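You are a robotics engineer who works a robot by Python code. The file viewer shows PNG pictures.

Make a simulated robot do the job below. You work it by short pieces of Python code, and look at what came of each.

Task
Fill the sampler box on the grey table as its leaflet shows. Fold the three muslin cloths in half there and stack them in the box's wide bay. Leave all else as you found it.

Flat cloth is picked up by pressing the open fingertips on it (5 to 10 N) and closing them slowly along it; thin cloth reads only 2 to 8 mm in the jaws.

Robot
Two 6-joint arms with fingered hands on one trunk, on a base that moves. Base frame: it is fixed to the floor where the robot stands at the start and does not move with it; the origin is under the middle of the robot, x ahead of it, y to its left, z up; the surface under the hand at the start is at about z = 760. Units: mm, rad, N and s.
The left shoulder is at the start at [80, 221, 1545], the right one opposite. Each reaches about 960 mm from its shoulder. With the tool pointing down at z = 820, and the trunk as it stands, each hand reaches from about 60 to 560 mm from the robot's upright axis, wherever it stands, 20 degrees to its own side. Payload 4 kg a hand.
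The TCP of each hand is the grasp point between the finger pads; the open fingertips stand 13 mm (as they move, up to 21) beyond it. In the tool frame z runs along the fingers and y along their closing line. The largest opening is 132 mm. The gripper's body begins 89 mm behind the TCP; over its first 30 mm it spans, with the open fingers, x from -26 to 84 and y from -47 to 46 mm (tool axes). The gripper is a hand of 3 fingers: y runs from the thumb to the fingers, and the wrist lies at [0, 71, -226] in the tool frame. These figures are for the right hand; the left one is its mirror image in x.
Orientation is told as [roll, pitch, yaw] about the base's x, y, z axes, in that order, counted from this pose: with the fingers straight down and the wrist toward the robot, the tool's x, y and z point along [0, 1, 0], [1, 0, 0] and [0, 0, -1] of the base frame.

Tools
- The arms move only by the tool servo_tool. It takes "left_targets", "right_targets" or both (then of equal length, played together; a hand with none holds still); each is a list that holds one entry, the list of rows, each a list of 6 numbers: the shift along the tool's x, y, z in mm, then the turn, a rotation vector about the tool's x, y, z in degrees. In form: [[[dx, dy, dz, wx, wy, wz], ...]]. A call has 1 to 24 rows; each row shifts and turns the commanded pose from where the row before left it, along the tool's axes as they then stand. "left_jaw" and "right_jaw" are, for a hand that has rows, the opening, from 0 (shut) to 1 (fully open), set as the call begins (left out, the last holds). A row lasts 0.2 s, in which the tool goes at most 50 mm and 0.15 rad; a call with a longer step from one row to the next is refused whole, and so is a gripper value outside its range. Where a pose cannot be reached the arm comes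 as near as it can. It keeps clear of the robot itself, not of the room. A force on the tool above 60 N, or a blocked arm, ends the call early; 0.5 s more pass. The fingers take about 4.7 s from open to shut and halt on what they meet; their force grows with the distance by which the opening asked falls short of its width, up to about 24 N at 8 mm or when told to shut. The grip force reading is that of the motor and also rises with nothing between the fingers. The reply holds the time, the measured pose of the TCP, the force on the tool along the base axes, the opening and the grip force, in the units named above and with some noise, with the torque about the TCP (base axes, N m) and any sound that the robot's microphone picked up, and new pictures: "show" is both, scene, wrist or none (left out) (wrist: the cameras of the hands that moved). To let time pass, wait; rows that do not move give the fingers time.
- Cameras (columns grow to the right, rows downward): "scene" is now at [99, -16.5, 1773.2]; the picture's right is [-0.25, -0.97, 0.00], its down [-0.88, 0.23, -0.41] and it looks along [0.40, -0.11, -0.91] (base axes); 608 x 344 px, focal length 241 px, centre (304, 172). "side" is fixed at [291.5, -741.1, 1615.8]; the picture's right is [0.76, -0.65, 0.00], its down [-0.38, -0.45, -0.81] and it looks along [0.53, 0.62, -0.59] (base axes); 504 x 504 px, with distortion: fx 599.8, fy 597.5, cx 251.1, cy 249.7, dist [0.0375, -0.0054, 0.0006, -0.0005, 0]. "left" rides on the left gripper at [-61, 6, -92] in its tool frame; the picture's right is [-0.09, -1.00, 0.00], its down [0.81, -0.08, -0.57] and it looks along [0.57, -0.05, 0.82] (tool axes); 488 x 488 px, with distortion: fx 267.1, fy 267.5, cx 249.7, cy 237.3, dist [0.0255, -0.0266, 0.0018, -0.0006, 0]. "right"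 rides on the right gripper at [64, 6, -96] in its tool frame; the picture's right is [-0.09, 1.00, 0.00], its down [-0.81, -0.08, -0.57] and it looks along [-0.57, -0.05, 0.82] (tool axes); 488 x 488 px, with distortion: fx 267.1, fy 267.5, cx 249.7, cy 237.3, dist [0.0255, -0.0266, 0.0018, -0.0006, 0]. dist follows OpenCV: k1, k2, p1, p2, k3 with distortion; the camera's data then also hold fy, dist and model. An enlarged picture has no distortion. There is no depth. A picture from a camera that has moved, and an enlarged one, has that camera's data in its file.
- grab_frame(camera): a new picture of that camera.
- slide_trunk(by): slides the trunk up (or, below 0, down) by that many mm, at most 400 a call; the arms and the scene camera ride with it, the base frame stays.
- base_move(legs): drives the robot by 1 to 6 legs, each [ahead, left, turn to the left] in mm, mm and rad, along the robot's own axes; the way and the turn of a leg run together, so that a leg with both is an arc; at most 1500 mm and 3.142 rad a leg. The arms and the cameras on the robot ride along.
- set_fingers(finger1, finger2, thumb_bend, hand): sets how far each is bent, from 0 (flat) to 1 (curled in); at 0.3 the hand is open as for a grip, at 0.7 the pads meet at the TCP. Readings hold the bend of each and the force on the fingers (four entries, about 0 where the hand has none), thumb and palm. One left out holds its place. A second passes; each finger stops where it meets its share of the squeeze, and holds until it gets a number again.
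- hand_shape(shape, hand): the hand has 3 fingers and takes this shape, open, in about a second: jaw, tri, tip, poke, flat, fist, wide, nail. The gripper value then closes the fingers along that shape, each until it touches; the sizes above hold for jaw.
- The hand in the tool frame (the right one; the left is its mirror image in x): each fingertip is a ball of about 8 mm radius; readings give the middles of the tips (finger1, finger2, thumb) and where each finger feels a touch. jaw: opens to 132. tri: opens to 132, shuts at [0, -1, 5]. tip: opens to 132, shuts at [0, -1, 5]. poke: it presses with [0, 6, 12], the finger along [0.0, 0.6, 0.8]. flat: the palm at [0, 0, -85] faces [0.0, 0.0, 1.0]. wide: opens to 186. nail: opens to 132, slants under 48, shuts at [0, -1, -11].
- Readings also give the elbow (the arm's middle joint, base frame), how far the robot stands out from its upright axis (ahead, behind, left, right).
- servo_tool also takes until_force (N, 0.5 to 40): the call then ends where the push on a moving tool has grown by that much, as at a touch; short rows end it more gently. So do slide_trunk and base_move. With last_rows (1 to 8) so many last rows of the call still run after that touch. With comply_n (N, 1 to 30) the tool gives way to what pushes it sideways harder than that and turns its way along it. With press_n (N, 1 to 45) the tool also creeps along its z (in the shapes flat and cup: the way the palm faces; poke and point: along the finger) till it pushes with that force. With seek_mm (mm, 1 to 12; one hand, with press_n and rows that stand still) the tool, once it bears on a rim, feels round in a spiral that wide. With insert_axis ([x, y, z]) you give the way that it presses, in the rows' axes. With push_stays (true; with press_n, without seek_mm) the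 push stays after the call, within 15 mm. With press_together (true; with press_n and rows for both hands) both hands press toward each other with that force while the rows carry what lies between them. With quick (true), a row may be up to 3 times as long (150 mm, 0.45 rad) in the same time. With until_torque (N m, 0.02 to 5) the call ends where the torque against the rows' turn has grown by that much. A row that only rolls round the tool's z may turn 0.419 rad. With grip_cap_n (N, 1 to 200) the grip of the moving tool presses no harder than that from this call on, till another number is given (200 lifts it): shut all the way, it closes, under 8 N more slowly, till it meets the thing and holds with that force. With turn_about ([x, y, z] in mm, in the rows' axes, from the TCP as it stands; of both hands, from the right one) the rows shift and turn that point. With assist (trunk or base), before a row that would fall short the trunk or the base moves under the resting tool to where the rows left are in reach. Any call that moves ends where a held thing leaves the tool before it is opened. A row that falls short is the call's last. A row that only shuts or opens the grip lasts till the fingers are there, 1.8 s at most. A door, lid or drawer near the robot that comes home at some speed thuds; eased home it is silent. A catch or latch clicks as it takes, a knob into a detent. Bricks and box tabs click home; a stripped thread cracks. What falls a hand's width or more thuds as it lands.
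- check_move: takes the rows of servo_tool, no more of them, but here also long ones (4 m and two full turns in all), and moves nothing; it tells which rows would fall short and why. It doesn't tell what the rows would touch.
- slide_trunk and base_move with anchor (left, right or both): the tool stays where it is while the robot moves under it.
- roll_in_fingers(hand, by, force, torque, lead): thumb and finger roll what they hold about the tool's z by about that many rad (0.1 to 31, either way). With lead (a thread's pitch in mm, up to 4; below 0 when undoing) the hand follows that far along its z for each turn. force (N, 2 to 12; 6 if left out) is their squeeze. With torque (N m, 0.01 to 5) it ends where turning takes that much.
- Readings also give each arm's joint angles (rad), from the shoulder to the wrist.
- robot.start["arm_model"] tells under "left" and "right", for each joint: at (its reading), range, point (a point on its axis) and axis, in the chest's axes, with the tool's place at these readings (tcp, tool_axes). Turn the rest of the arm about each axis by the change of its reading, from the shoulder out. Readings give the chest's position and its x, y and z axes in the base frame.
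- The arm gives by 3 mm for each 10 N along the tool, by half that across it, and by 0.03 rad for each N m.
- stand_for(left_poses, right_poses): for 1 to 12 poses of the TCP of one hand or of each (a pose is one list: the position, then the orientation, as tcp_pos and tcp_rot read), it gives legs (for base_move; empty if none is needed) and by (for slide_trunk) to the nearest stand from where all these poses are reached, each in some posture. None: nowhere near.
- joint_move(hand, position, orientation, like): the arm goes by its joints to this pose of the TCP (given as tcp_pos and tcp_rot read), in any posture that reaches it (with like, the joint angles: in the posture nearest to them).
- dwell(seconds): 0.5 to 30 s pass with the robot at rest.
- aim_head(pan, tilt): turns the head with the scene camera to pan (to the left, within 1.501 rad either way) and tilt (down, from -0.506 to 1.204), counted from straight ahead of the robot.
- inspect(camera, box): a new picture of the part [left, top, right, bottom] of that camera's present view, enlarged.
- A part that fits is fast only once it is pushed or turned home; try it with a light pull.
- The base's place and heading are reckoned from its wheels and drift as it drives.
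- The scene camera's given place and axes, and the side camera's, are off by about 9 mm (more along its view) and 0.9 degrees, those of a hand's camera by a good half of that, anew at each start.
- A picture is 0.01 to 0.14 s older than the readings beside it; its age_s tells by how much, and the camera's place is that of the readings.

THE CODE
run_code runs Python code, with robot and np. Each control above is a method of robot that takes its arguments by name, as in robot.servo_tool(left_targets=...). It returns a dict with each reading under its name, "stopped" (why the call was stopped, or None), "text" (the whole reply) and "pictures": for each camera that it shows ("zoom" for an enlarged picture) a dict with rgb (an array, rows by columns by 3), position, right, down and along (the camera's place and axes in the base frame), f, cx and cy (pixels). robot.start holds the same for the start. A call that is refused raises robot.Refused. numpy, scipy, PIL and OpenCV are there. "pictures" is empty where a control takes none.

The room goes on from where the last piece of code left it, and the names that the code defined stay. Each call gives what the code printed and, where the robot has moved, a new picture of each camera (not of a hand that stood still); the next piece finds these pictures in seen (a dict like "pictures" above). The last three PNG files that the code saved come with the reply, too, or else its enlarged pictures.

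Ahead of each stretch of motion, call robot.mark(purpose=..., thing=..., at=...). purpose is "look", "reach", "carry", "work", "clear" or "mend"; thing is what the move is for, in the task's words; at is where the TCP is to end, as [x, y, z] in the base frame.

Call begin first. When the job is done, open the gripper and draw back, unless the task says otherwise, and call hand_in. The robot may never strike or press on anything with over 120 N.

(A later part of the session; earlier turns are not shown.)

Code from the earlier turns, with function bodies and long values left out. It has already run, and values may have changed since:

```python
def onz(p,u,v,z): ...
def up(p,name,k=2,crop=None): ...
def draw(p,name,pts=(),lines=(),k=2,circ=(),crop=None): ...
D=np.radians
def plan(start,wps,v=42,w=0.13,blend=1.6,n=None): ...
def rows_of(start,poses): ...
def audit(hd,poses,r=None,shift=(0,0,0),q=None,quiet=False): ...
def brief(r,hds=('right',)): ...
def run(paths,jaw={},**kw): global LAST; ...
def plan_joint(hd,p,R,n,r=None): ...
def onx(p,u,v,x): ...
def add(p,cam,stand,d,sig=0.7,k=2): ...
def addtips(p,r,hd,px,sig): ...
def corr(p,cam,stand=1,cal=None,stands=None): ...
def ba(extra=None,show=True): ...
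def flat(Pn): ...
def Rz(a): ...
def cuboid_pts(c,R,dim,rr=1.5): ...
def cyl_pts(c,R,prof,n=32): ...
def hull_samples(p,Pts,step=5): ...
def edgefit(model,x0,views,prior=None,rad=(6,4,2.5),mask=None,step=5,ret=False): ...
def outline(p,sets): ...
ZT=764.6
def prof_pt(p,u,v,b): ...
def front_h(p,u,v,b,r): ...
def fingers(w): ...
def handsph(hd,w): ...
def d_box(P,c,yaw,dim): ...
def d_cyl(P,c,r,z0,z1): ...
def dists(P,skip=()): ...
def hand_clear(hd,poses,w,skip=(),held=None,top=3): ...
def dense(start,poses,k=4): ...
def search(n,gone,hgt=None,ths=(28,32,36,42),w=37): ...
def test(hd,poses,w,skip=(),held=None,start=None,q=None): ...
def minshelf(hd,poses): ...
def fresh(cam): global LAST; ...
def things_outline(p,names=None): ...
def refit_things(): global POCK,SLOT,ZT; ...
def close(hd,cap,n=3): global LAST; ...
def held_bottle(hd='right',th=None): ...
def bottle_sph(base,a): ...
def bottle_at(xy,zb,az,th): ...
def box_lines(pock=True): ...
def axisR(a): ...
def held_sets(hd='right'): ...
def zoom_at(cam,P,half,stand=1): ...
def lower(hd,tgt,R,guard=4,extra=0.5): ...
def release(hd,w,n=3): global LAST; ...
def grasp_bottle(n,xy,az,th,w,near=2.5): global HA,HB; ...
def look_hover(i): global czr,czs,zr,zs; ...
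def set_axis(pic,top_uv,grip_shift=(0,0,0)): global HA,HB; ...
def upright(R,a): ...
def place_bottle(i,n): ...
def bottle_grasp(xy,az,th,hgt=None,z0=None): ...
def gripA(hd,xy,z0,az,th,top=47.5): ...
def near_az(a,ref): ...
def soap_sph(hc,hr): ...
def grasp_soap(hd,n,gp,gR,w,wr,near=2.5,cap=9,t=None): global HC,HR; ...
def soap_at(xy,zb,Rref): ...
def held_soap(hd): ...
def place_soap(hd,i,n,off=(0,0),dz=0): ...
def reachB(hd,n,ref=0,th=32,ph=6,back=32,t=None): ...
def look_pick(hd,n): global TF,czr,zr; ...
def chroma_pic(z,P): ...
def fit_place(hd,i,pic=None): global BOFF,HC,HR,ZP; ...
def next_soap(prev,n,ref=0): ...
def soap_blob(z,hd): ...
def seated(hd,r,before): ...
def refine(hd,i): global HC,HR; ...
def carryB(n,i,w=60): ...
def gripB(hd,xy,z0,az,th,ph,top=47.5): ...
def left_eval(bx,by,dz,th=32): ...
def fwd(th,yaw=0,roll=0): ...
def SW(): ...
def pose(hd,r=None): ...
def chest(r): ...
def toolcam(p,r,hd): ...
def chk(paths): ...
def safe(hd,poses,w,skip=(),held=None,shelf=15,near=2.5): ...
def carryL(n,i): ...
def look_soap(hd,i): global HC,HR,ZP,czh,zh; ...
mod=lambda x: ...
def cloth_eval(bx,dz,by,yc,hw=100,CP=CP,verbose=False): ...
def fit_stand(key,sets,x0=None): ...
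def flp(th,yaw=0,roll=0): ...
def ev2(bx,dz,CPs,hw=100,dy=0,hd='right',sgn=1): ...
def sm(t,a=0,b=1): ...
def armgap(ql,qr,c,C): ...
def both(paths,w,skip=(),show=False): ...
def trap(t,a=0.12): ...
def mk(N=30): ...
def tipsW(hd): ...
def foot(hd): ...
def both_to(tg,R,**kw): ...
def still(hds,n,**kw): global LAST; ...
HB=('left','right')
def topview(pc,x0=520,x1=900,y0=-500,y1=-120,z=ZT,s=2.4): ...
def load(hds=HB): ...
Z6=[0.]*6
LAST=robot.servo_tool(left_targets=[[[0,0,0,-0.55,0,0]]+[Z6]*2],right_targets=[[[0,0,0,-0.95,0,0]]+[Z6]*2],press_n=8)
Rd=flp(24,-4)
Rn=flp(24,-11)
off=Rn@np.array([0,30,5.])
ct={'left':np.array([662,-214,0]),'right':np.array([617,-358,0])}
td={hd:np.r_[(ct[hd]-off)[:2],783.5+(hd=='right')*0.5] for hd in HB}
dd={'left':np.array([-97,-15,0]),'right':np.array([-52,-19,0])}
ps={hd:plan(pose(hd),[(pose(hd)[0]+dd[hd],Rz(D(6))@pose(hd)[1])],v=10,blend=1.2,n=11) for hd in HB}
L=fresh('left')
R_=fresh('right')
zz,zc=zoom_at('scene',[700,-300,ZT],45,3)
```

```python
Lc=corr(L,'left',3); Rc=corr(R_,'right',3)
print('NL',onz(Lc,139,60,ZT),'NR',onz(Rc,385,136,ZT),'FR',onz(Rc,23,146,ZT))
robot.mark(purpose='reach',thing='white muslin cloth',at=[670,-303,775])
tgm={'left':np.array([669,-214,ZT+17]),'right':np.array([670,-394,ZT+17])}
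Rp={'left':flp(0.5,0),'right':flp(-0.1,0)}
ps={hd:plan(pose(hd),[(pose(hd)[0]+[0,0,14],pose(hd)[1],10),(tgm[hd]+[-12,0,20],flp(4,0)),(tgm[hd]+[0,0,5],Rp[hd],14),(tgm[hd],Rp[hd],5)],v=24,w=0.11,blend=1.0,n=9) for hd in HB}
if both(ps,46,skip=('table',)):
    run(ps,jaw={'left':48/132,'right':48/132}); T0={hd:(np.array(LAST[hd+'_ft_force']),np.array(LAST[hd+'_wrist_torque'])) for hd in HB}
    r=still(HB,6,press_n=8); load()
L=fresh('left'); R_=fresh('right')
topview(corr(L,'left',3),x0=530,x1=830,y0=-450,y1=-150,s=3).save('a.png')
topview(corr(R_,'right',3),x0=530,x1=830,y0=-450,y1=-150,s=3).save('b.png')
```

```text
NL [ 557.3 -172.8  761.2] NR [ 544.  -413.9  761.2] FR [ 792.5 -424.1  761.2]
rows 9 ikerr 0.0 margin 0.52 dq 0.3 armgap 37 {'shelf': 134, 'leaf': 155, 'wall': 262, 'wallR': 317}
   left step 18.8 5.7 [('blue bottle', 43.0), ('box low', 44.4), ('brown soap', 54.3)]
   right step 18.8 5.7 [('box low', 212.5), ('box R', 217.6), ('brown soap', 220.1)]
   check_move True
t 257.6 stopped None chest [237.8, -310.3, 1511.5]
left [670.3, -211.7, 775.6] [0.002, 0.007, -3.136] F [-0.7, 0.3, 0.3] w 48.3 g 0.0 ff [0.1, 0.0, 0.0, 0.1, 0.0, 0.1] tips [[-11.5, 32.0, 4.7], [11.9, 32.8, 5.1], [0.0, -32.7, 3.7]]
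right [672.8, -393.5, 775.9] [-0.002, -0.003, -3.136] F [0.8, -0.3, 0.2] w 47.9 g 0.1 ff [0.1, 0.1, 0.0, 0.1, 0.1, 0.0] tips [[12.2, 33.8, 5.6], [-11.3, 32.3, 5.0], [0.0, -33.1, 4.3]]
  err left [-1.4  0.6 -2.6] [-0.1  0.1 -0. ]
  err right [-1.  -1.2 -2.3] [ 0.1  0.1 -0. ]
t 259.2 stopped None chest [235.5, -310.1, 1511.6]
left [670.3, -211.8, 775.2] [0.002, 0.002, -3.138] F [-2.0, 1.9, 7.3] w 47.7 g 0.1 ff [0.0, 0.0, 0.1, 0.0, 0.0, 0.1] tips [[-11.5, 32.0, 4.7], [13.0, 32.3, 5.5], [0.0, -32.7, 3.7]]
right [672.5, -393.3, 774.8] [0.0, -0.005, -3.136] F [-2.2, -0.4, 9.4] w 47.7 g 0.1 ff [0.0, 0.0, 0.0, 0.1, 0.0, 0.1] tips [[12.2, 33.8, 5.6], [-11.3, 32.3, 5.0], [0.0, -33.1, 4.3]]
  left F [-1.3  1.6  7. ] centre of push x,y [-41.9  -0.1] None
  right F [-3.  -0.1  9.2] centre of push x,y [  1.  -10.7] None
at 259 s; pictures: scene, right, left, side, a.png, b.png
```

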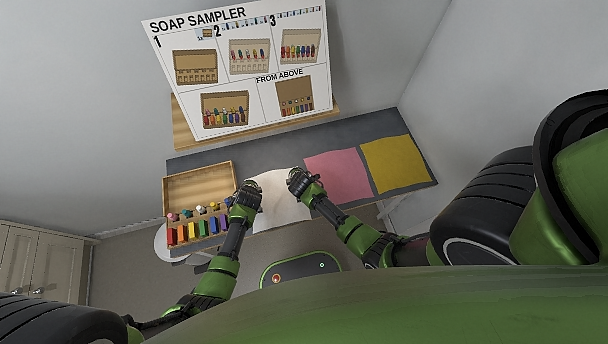

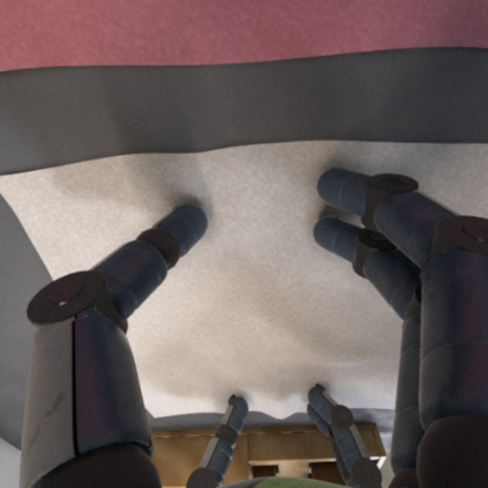

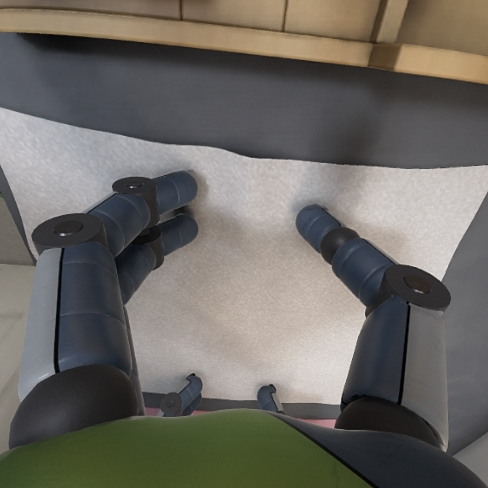

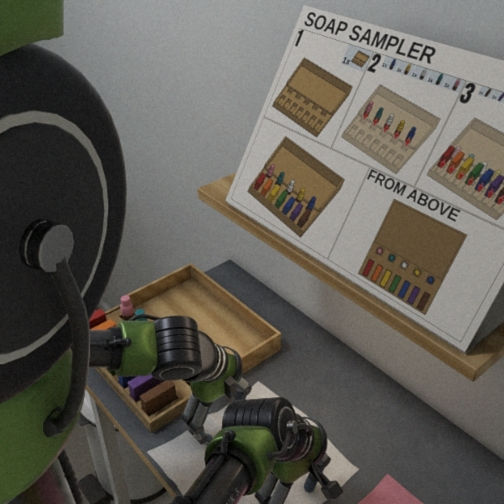

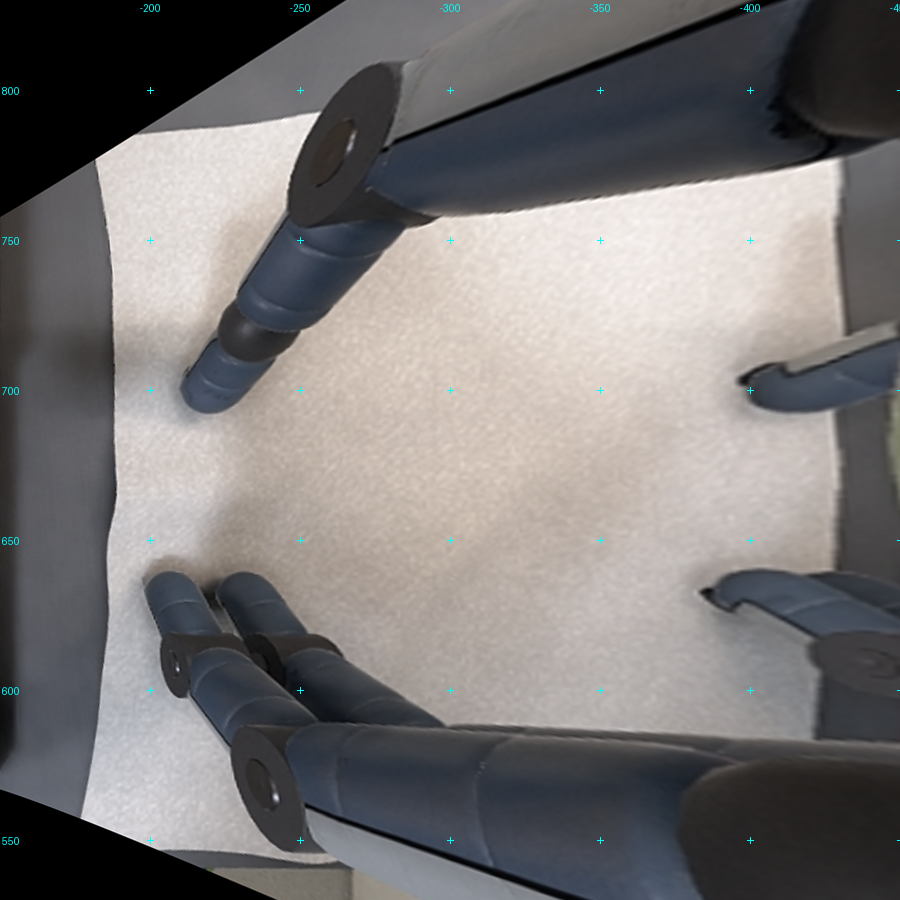

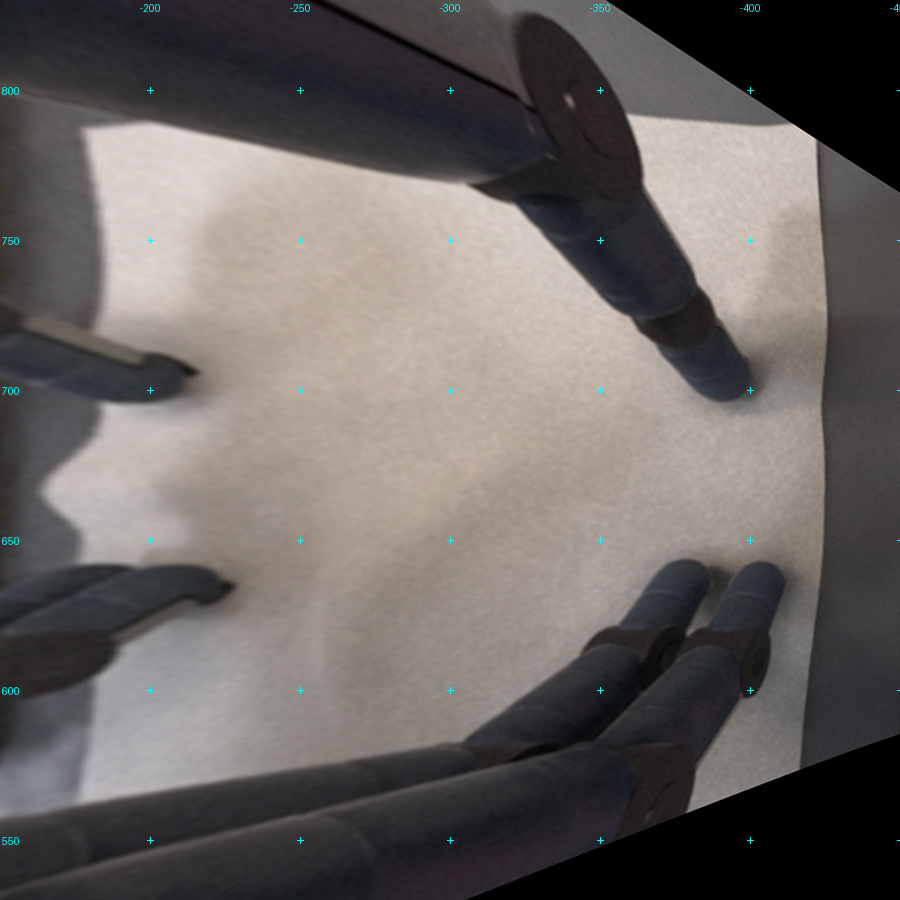

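```python
robot.mark(purpose='work',thing='white muslin cloth',at=[668,-303,775])
LAST=robot.servo_tool(left_targets=[[[0,0,0,-0.9,0,0]]+[Z6]*2],right_targets=[[Z6]*3],press_n=8); brief(LAST,HB); load()
```

```text
t 260.2 stopped None chest [235.8, -310.2, 1511.5]
left [670.2, -211.8, 774.9] [0.0, -0.007, -3.138] F [-2.0, 0.8, 8.1] w 47.7 g 0.0 ff [0.0, 0.0, 0.0, 0.0, 0.1, 0.0] tips [[-11.5, 32.0, 4.7], [13.0, 32.3, 5.5], [0.0, -32.7, 3.7]]
right [672.1, -393.4, 774.8] [0.0, -0.005, -3.136] F [-1.3, 0.4, 6.0] w 48.5 g 0.0 ff [0.0, 0.1, 0.0, 0.1, 0.0, 0.1] tips [[12.4, 31.7, 5.1], [-11.3, 32.3, 5.0], [-0.2, -34.5, 3.8]]
  left F [-1.3  0.5  7.8] centre of push x,y [-10.7   4.3] None
  right F [-2.1  0.7  5.8] centre of push x,y [-10.8 -10.2] None
at 260 s; pictures: scene, side
```

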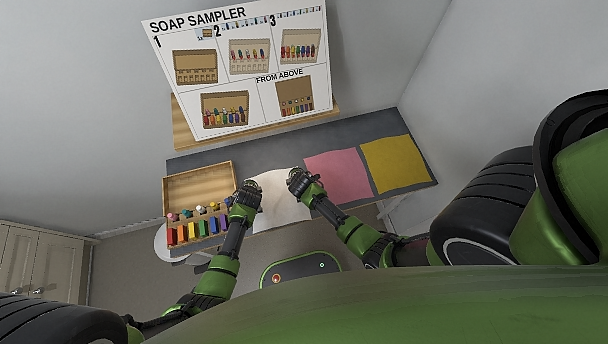

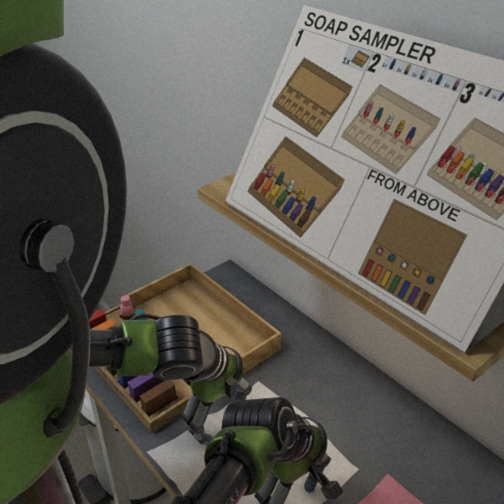

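```python
r=still(HB,2,press_n=8,left_jaw=26/132,right_jaw=26/132); load()
L=fresh('left'); R_=fresh('right'); up(L,'l.png'); up(R_,'r.png')
```

```text
t 261.4 stopped None chest [235.2, -310.6, 1511.6]
left [668.4, -211.9, 774.2] [0.002, -0.012, -3.138] F [-3.8, 0.3, 5.9] w 31.5 g 7.1 ff [0.0, 0.2, 0.0, 0.0, 0.0, 0.1] tips [[-12.0, 19.9, 4.4], [11.8, 26.8, 5.0], [-0.2, -19.0, 1.9]]
right [671.9, -393.1, 773.8] [-0.002, -0.007, -3.135] F [-2.8, -0.7, 6.3] w 33.1 g 6.9 ff [0.1, 0.1, 0.0, 0.0, 0.0, 0.1] tips [[12.0, 20.6, 4.5], [-12.6, 24.9, 5.6], [0.1, -20.4, 2.4]]
  left F [-3.1  0.   5.6] centre of push x,y [-51.7  -7.1] None
  right F [-3.6 -0.4  6.1] centre of push x,y [-15.3   2.5] None
at 261 s; pictures: scene, right, left, side, l.png, r.png
```

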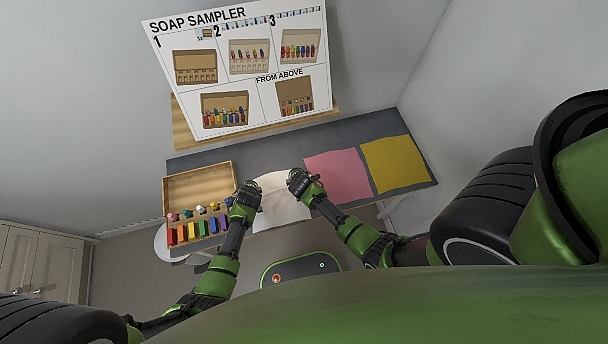

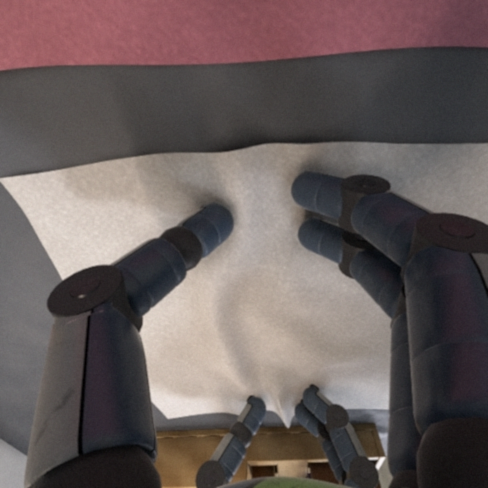

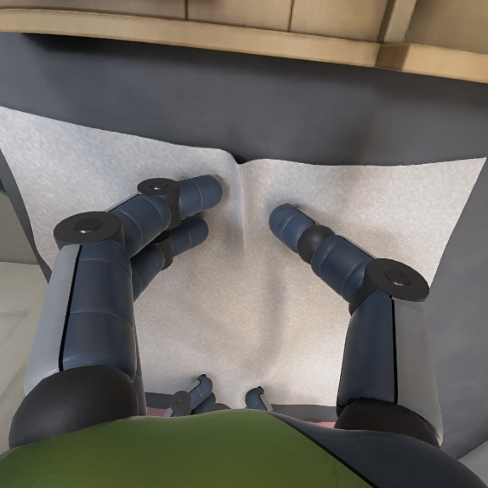

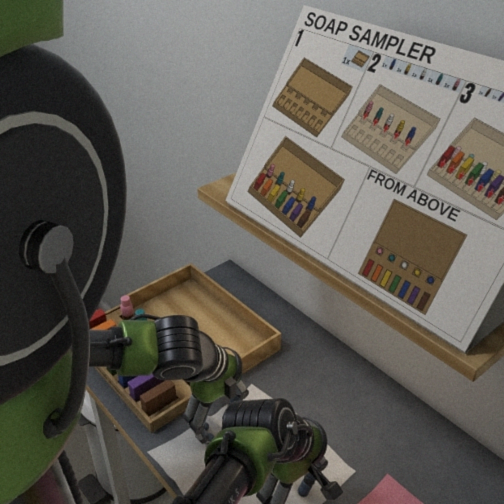

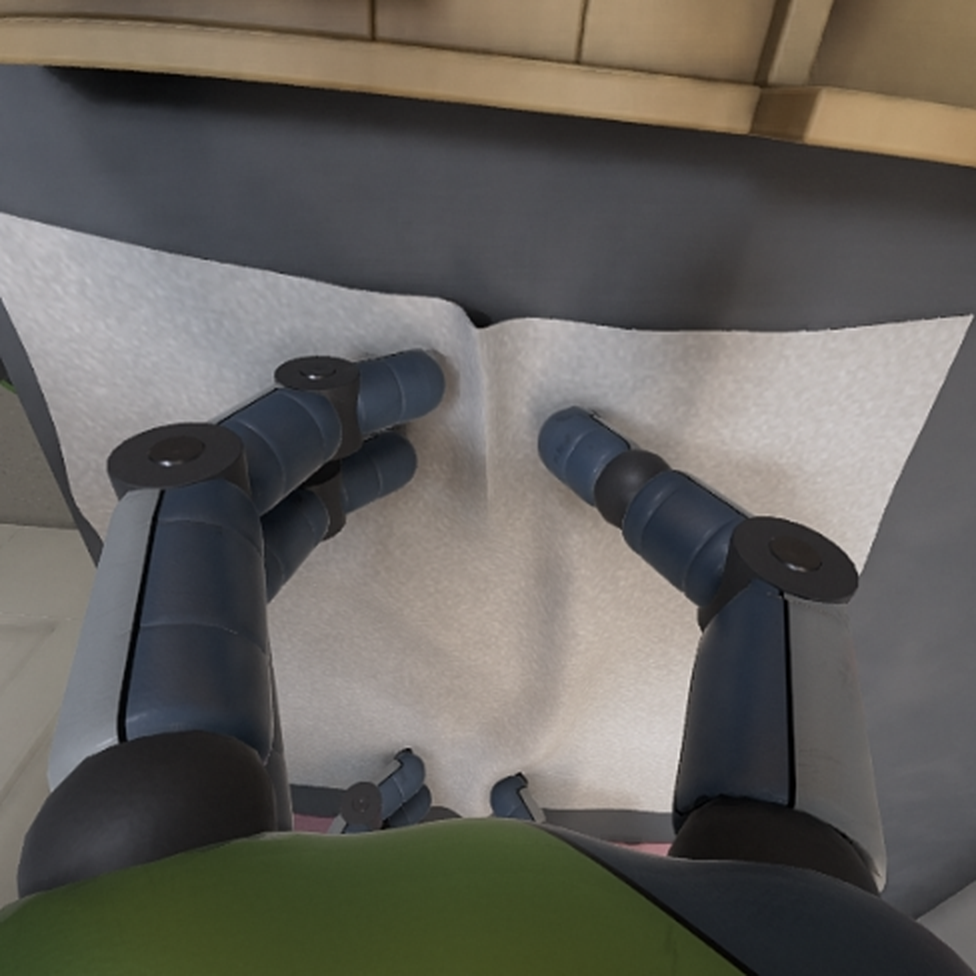

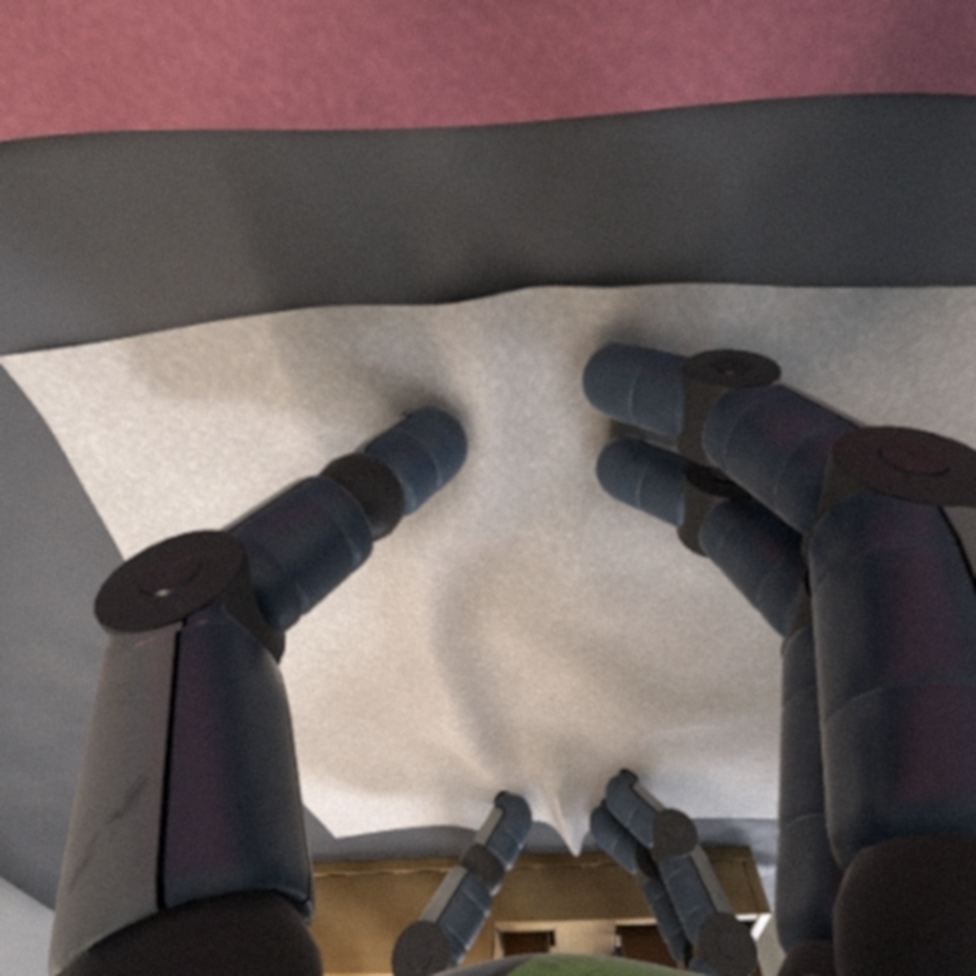

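```python
r=still(HB,3,press_n=6,left_jaw=0.0,right_jaw=0.0,grip_cap_n=13); load()
L=fresh('left'); R_=fresh('right'); up(L,'l.png'); up(R_,'r.png')
```

```text
t 263.8 stopped None chest [235.3, -310.7, 1511.8]
left [670.7, -212.1, 775.2] [-0.002, -0.003, -3.138] F [-3.6, 1.1, 13.6] w 0.0 g 2.9 ff [0.0, 0.0, 0.1, 0.0, 0.0, 0.0] tips [[-12.1, 8.2, 6.1], [12.0, 8.2, 6.1], [-0.1, -7.5, 4.1]]
right [672.6, -393.7, 772.0] [0.002, 0.0, -3.136] F [-0.1, -2.0, 6.4] w 9.1 g 12.7 ff [0.0, 0.1, 0.1, 0.1, 0.0, 0.1] tips [[11.7, 6.7, 2.3], [-12.3, 5.5, 3.0], [-0.4, -5.7, -0.4]]
  left F [-2.9  0.8 13.3] centre of push x,y [-4.7 12.8] None
  right F [-0.9 -1.7  6.2] centre of push x,y [ 16.4 -22.2] None
at 264 s; pictures: scene, right, left, side, l.png, r.png
```

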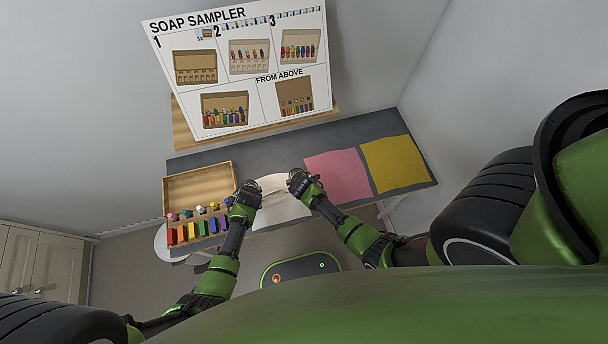

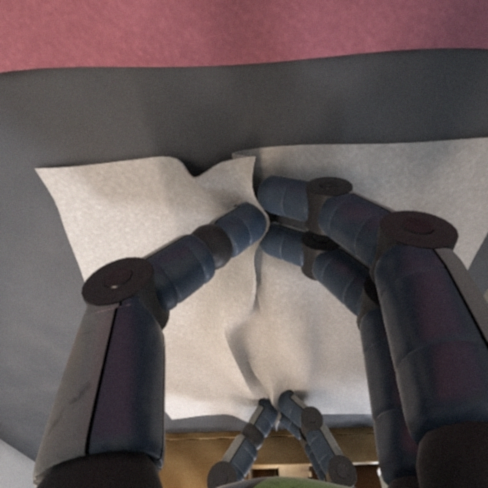

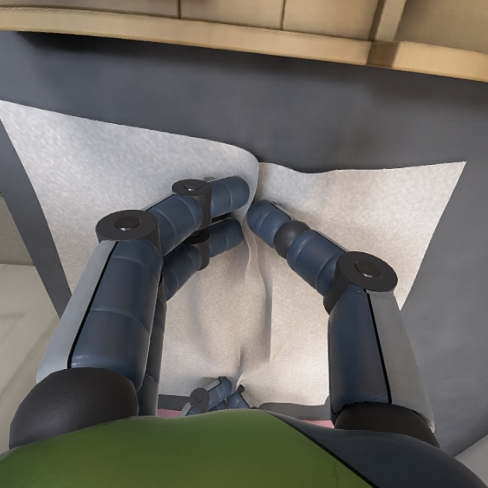

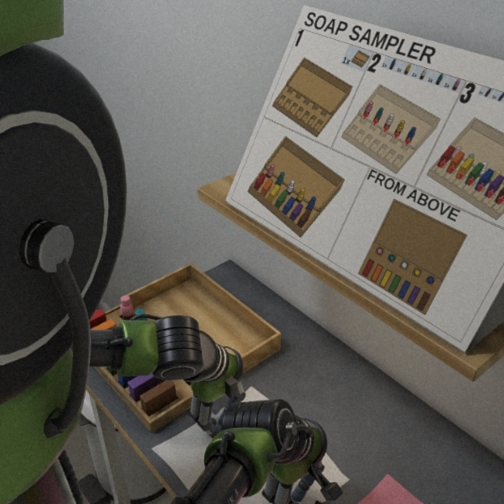

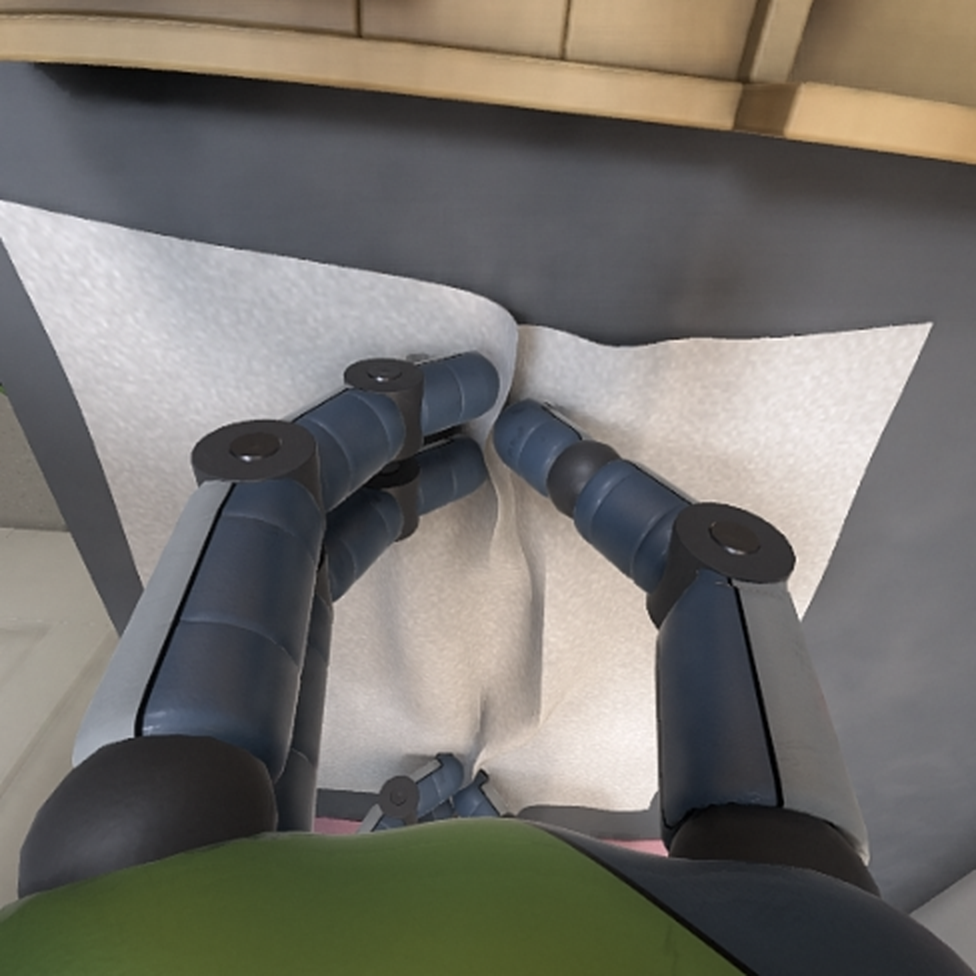

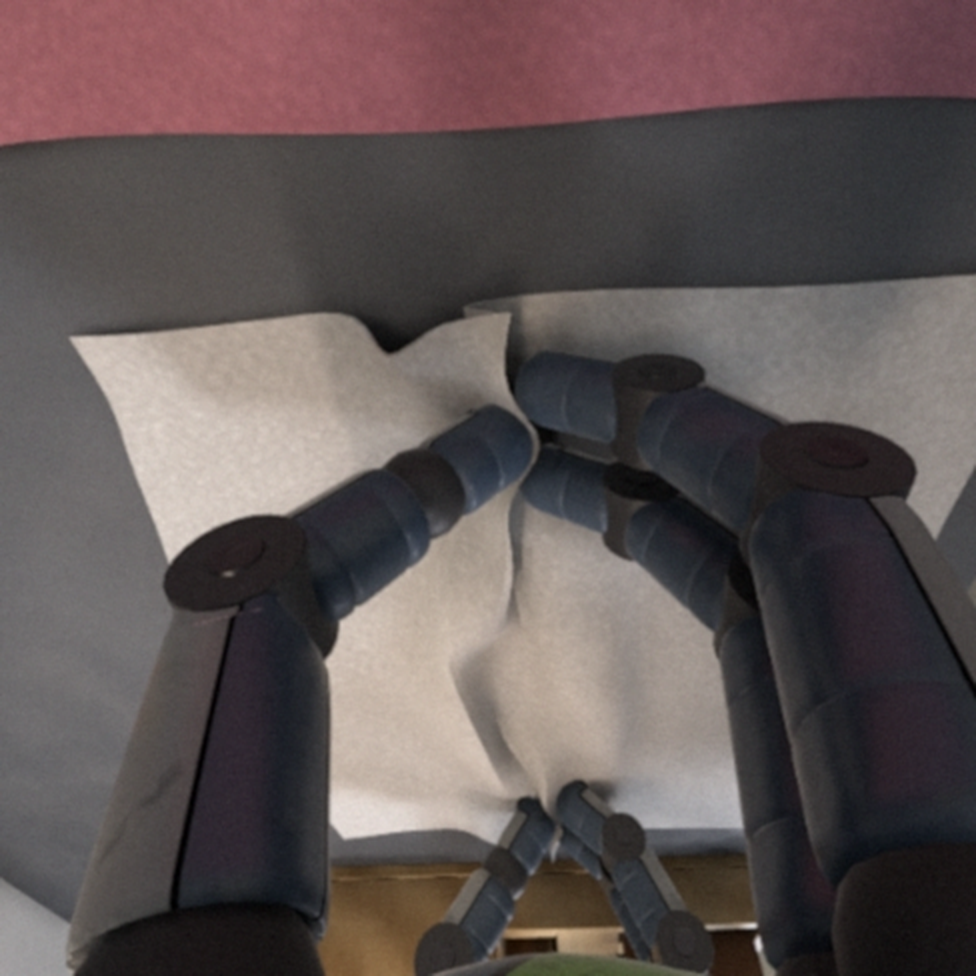

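```python
ps={hd:[(pose(hd)[0]+[0,0,z_],pose(hd)[1]) for z_ in (3,7,13,20)] for hd in HB}
run(ps)
L=fresh('left'); R_=fresh('right'); up(L,'l.png'); up(R_,'r.png')
```

```text
t 265.8 stopped None chest [237.8, -310.3, 1511.5]
left [670.3, -211.6, 789.8] [0.005, -0.009, -3.136] F [-0.2, 0.1, -0.4] w 0.0 g 13.6 ff [0.1, 0.0, 0.0, 0.1, 0.1, 0.1] tips [[-12.2, 6.2, 4.6], [12.5, 5.2, 4.5], [-0.3, -5.5, 3.1]]
right [672.7, -393.9, 789.2] [-0.002, -0.004, -3.136] F [0.1, 0.6, -0.6] w 6.8 g 13.3 ff [0.1, 0.0, 0.0, 0.1, 0.1, 0.0] tips [[11.6, 6.4, 2.6], [-12.3, 5.5, 3.0], [0.6, -5.7, 0.6]]
  err left [-0.4  0.5 -5.4] [-0.4  0.3  0.1]
  err right [ 0.1 -0.2 -2.8] [ 0.2  0.2 -0. ]
at 266 s; pictures: scene, right, left, side, l.png, r.png
```

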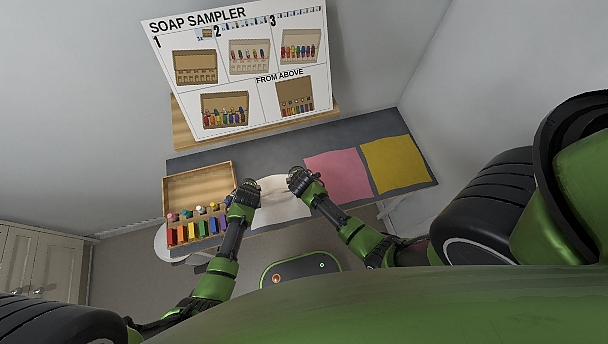

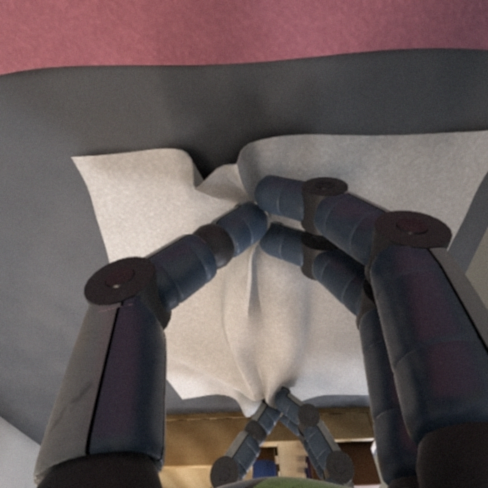

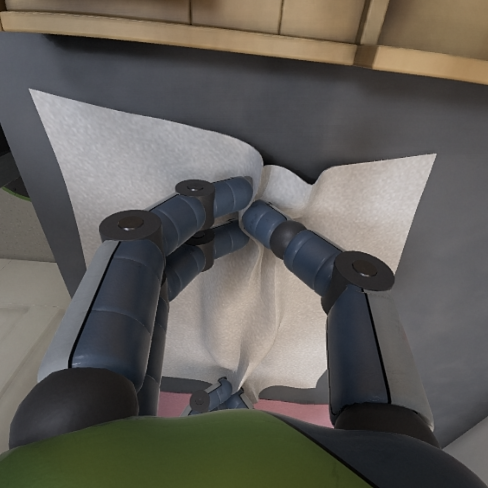

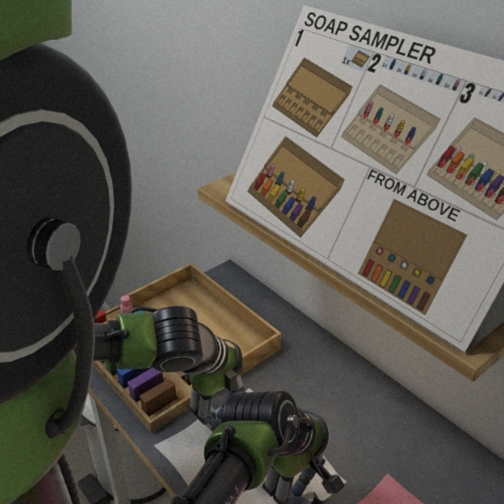

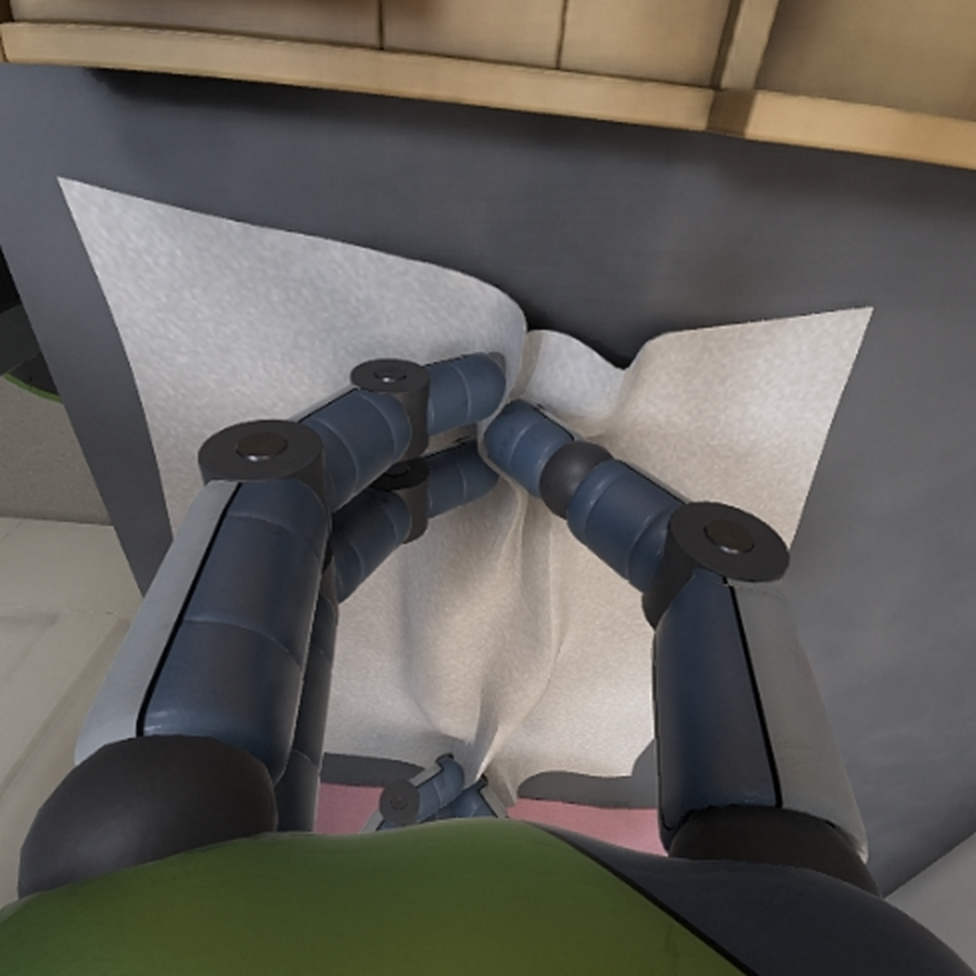

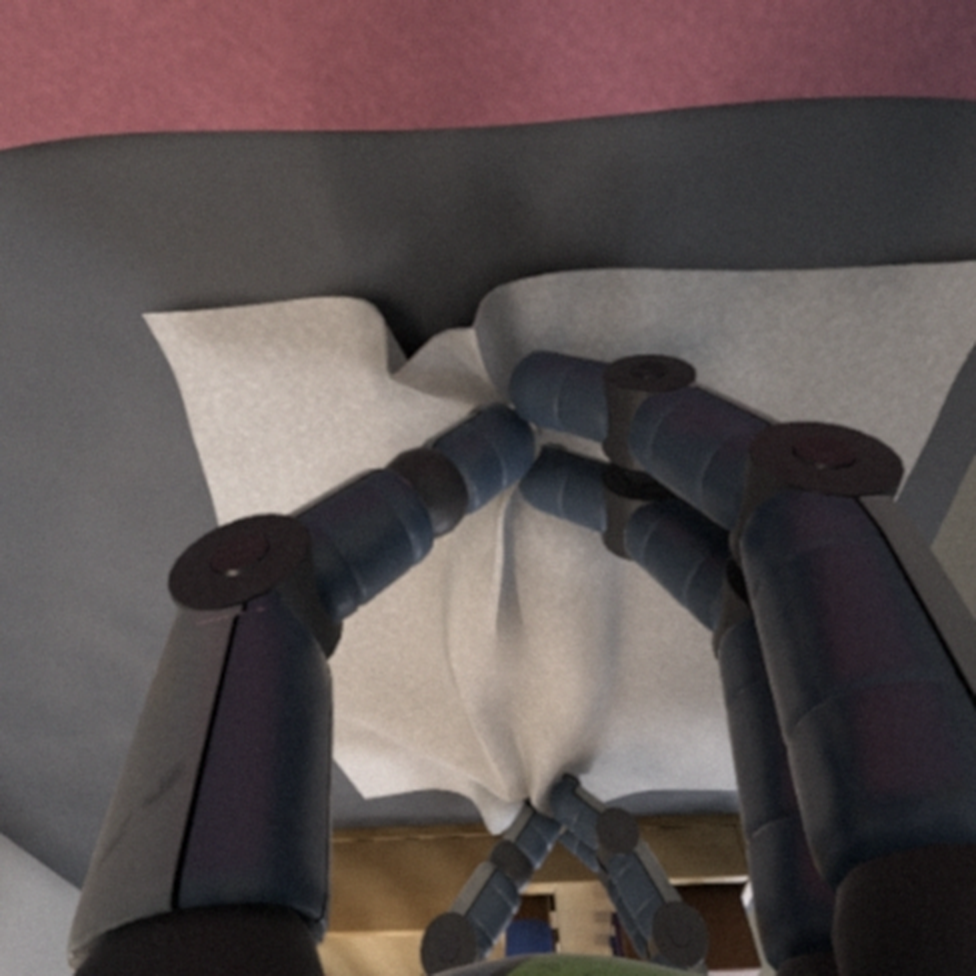

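```python
robot.mark(purpose='work',thing='white muslin cloth',at=[680,-303,ZT+140])
ps={}
for hd in HB:
    p=pose(hd)[0]; ps[hd]=plan(pose(hd),[(np.array([674,p[1],ZT+140]),flp(0,0),15)],blend=1.8,n=9)
if both(ps,8,skip=('table',)): run(ps)
L=fresh('left'); R_=fresh('right'); up(L,'l.png'); up(R_,'r.png')
zz,zc=zoom_at('scene',[680,-300,ZT+60],40,3); up(zz,'a.png')
```

```text
rows 9 ikerr 0.0 margin 0.34 dq 0.06 armgap 66 {'shelf': 76, 'leaf': 92, 'wall': 258, 'wallR': 384}
   left step 15.4 0.1 [('box low', 44.9), ('blue bottle', 53.1), ('box R', 56.9)]
   right step 15.5 0.0 [('box R', 223.5), ('box low', 226.2), ('brown soap', 234.5)]
   check_move True
t 268.2 stopped None chest [237.6, -310.3, 1511.5]
left [676.6, -211.3, 901.6] [0.0, 0.003, -3.136] F [-0.5, 0.8, -0.8] w 0.0 g 13.2 ff [0.0, 0.1, 0.1, 0.1, 0.0, 0.0] tips [[-12.2, 6.2, 4.6], [11.7, 4.5, 4.1], [-0.3, -5.5, 3.1]]
right [677.9, -393.5, 900.7] [0.007, -0.005, -3.136] F [0.5, 0.3, -1.1] w 6.8 g 13.0 ff [0.0, 0.1, 0.0, 0.0, 0.0, 0.0] tips [[11.6, 6.4, 2.6], [-12.3, 5.5, 3.0], [0.6, -5.7, 0.6]]
  err left [-0.1  0.3  0.4] [-0.  -0.2 -0. ]
  err right [ 0.1  0.4 -0.5] [-0.4  0.3 -0. ]
at 269 s; pictures: scene, right, left, side, l.png, r.png, a.png
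```

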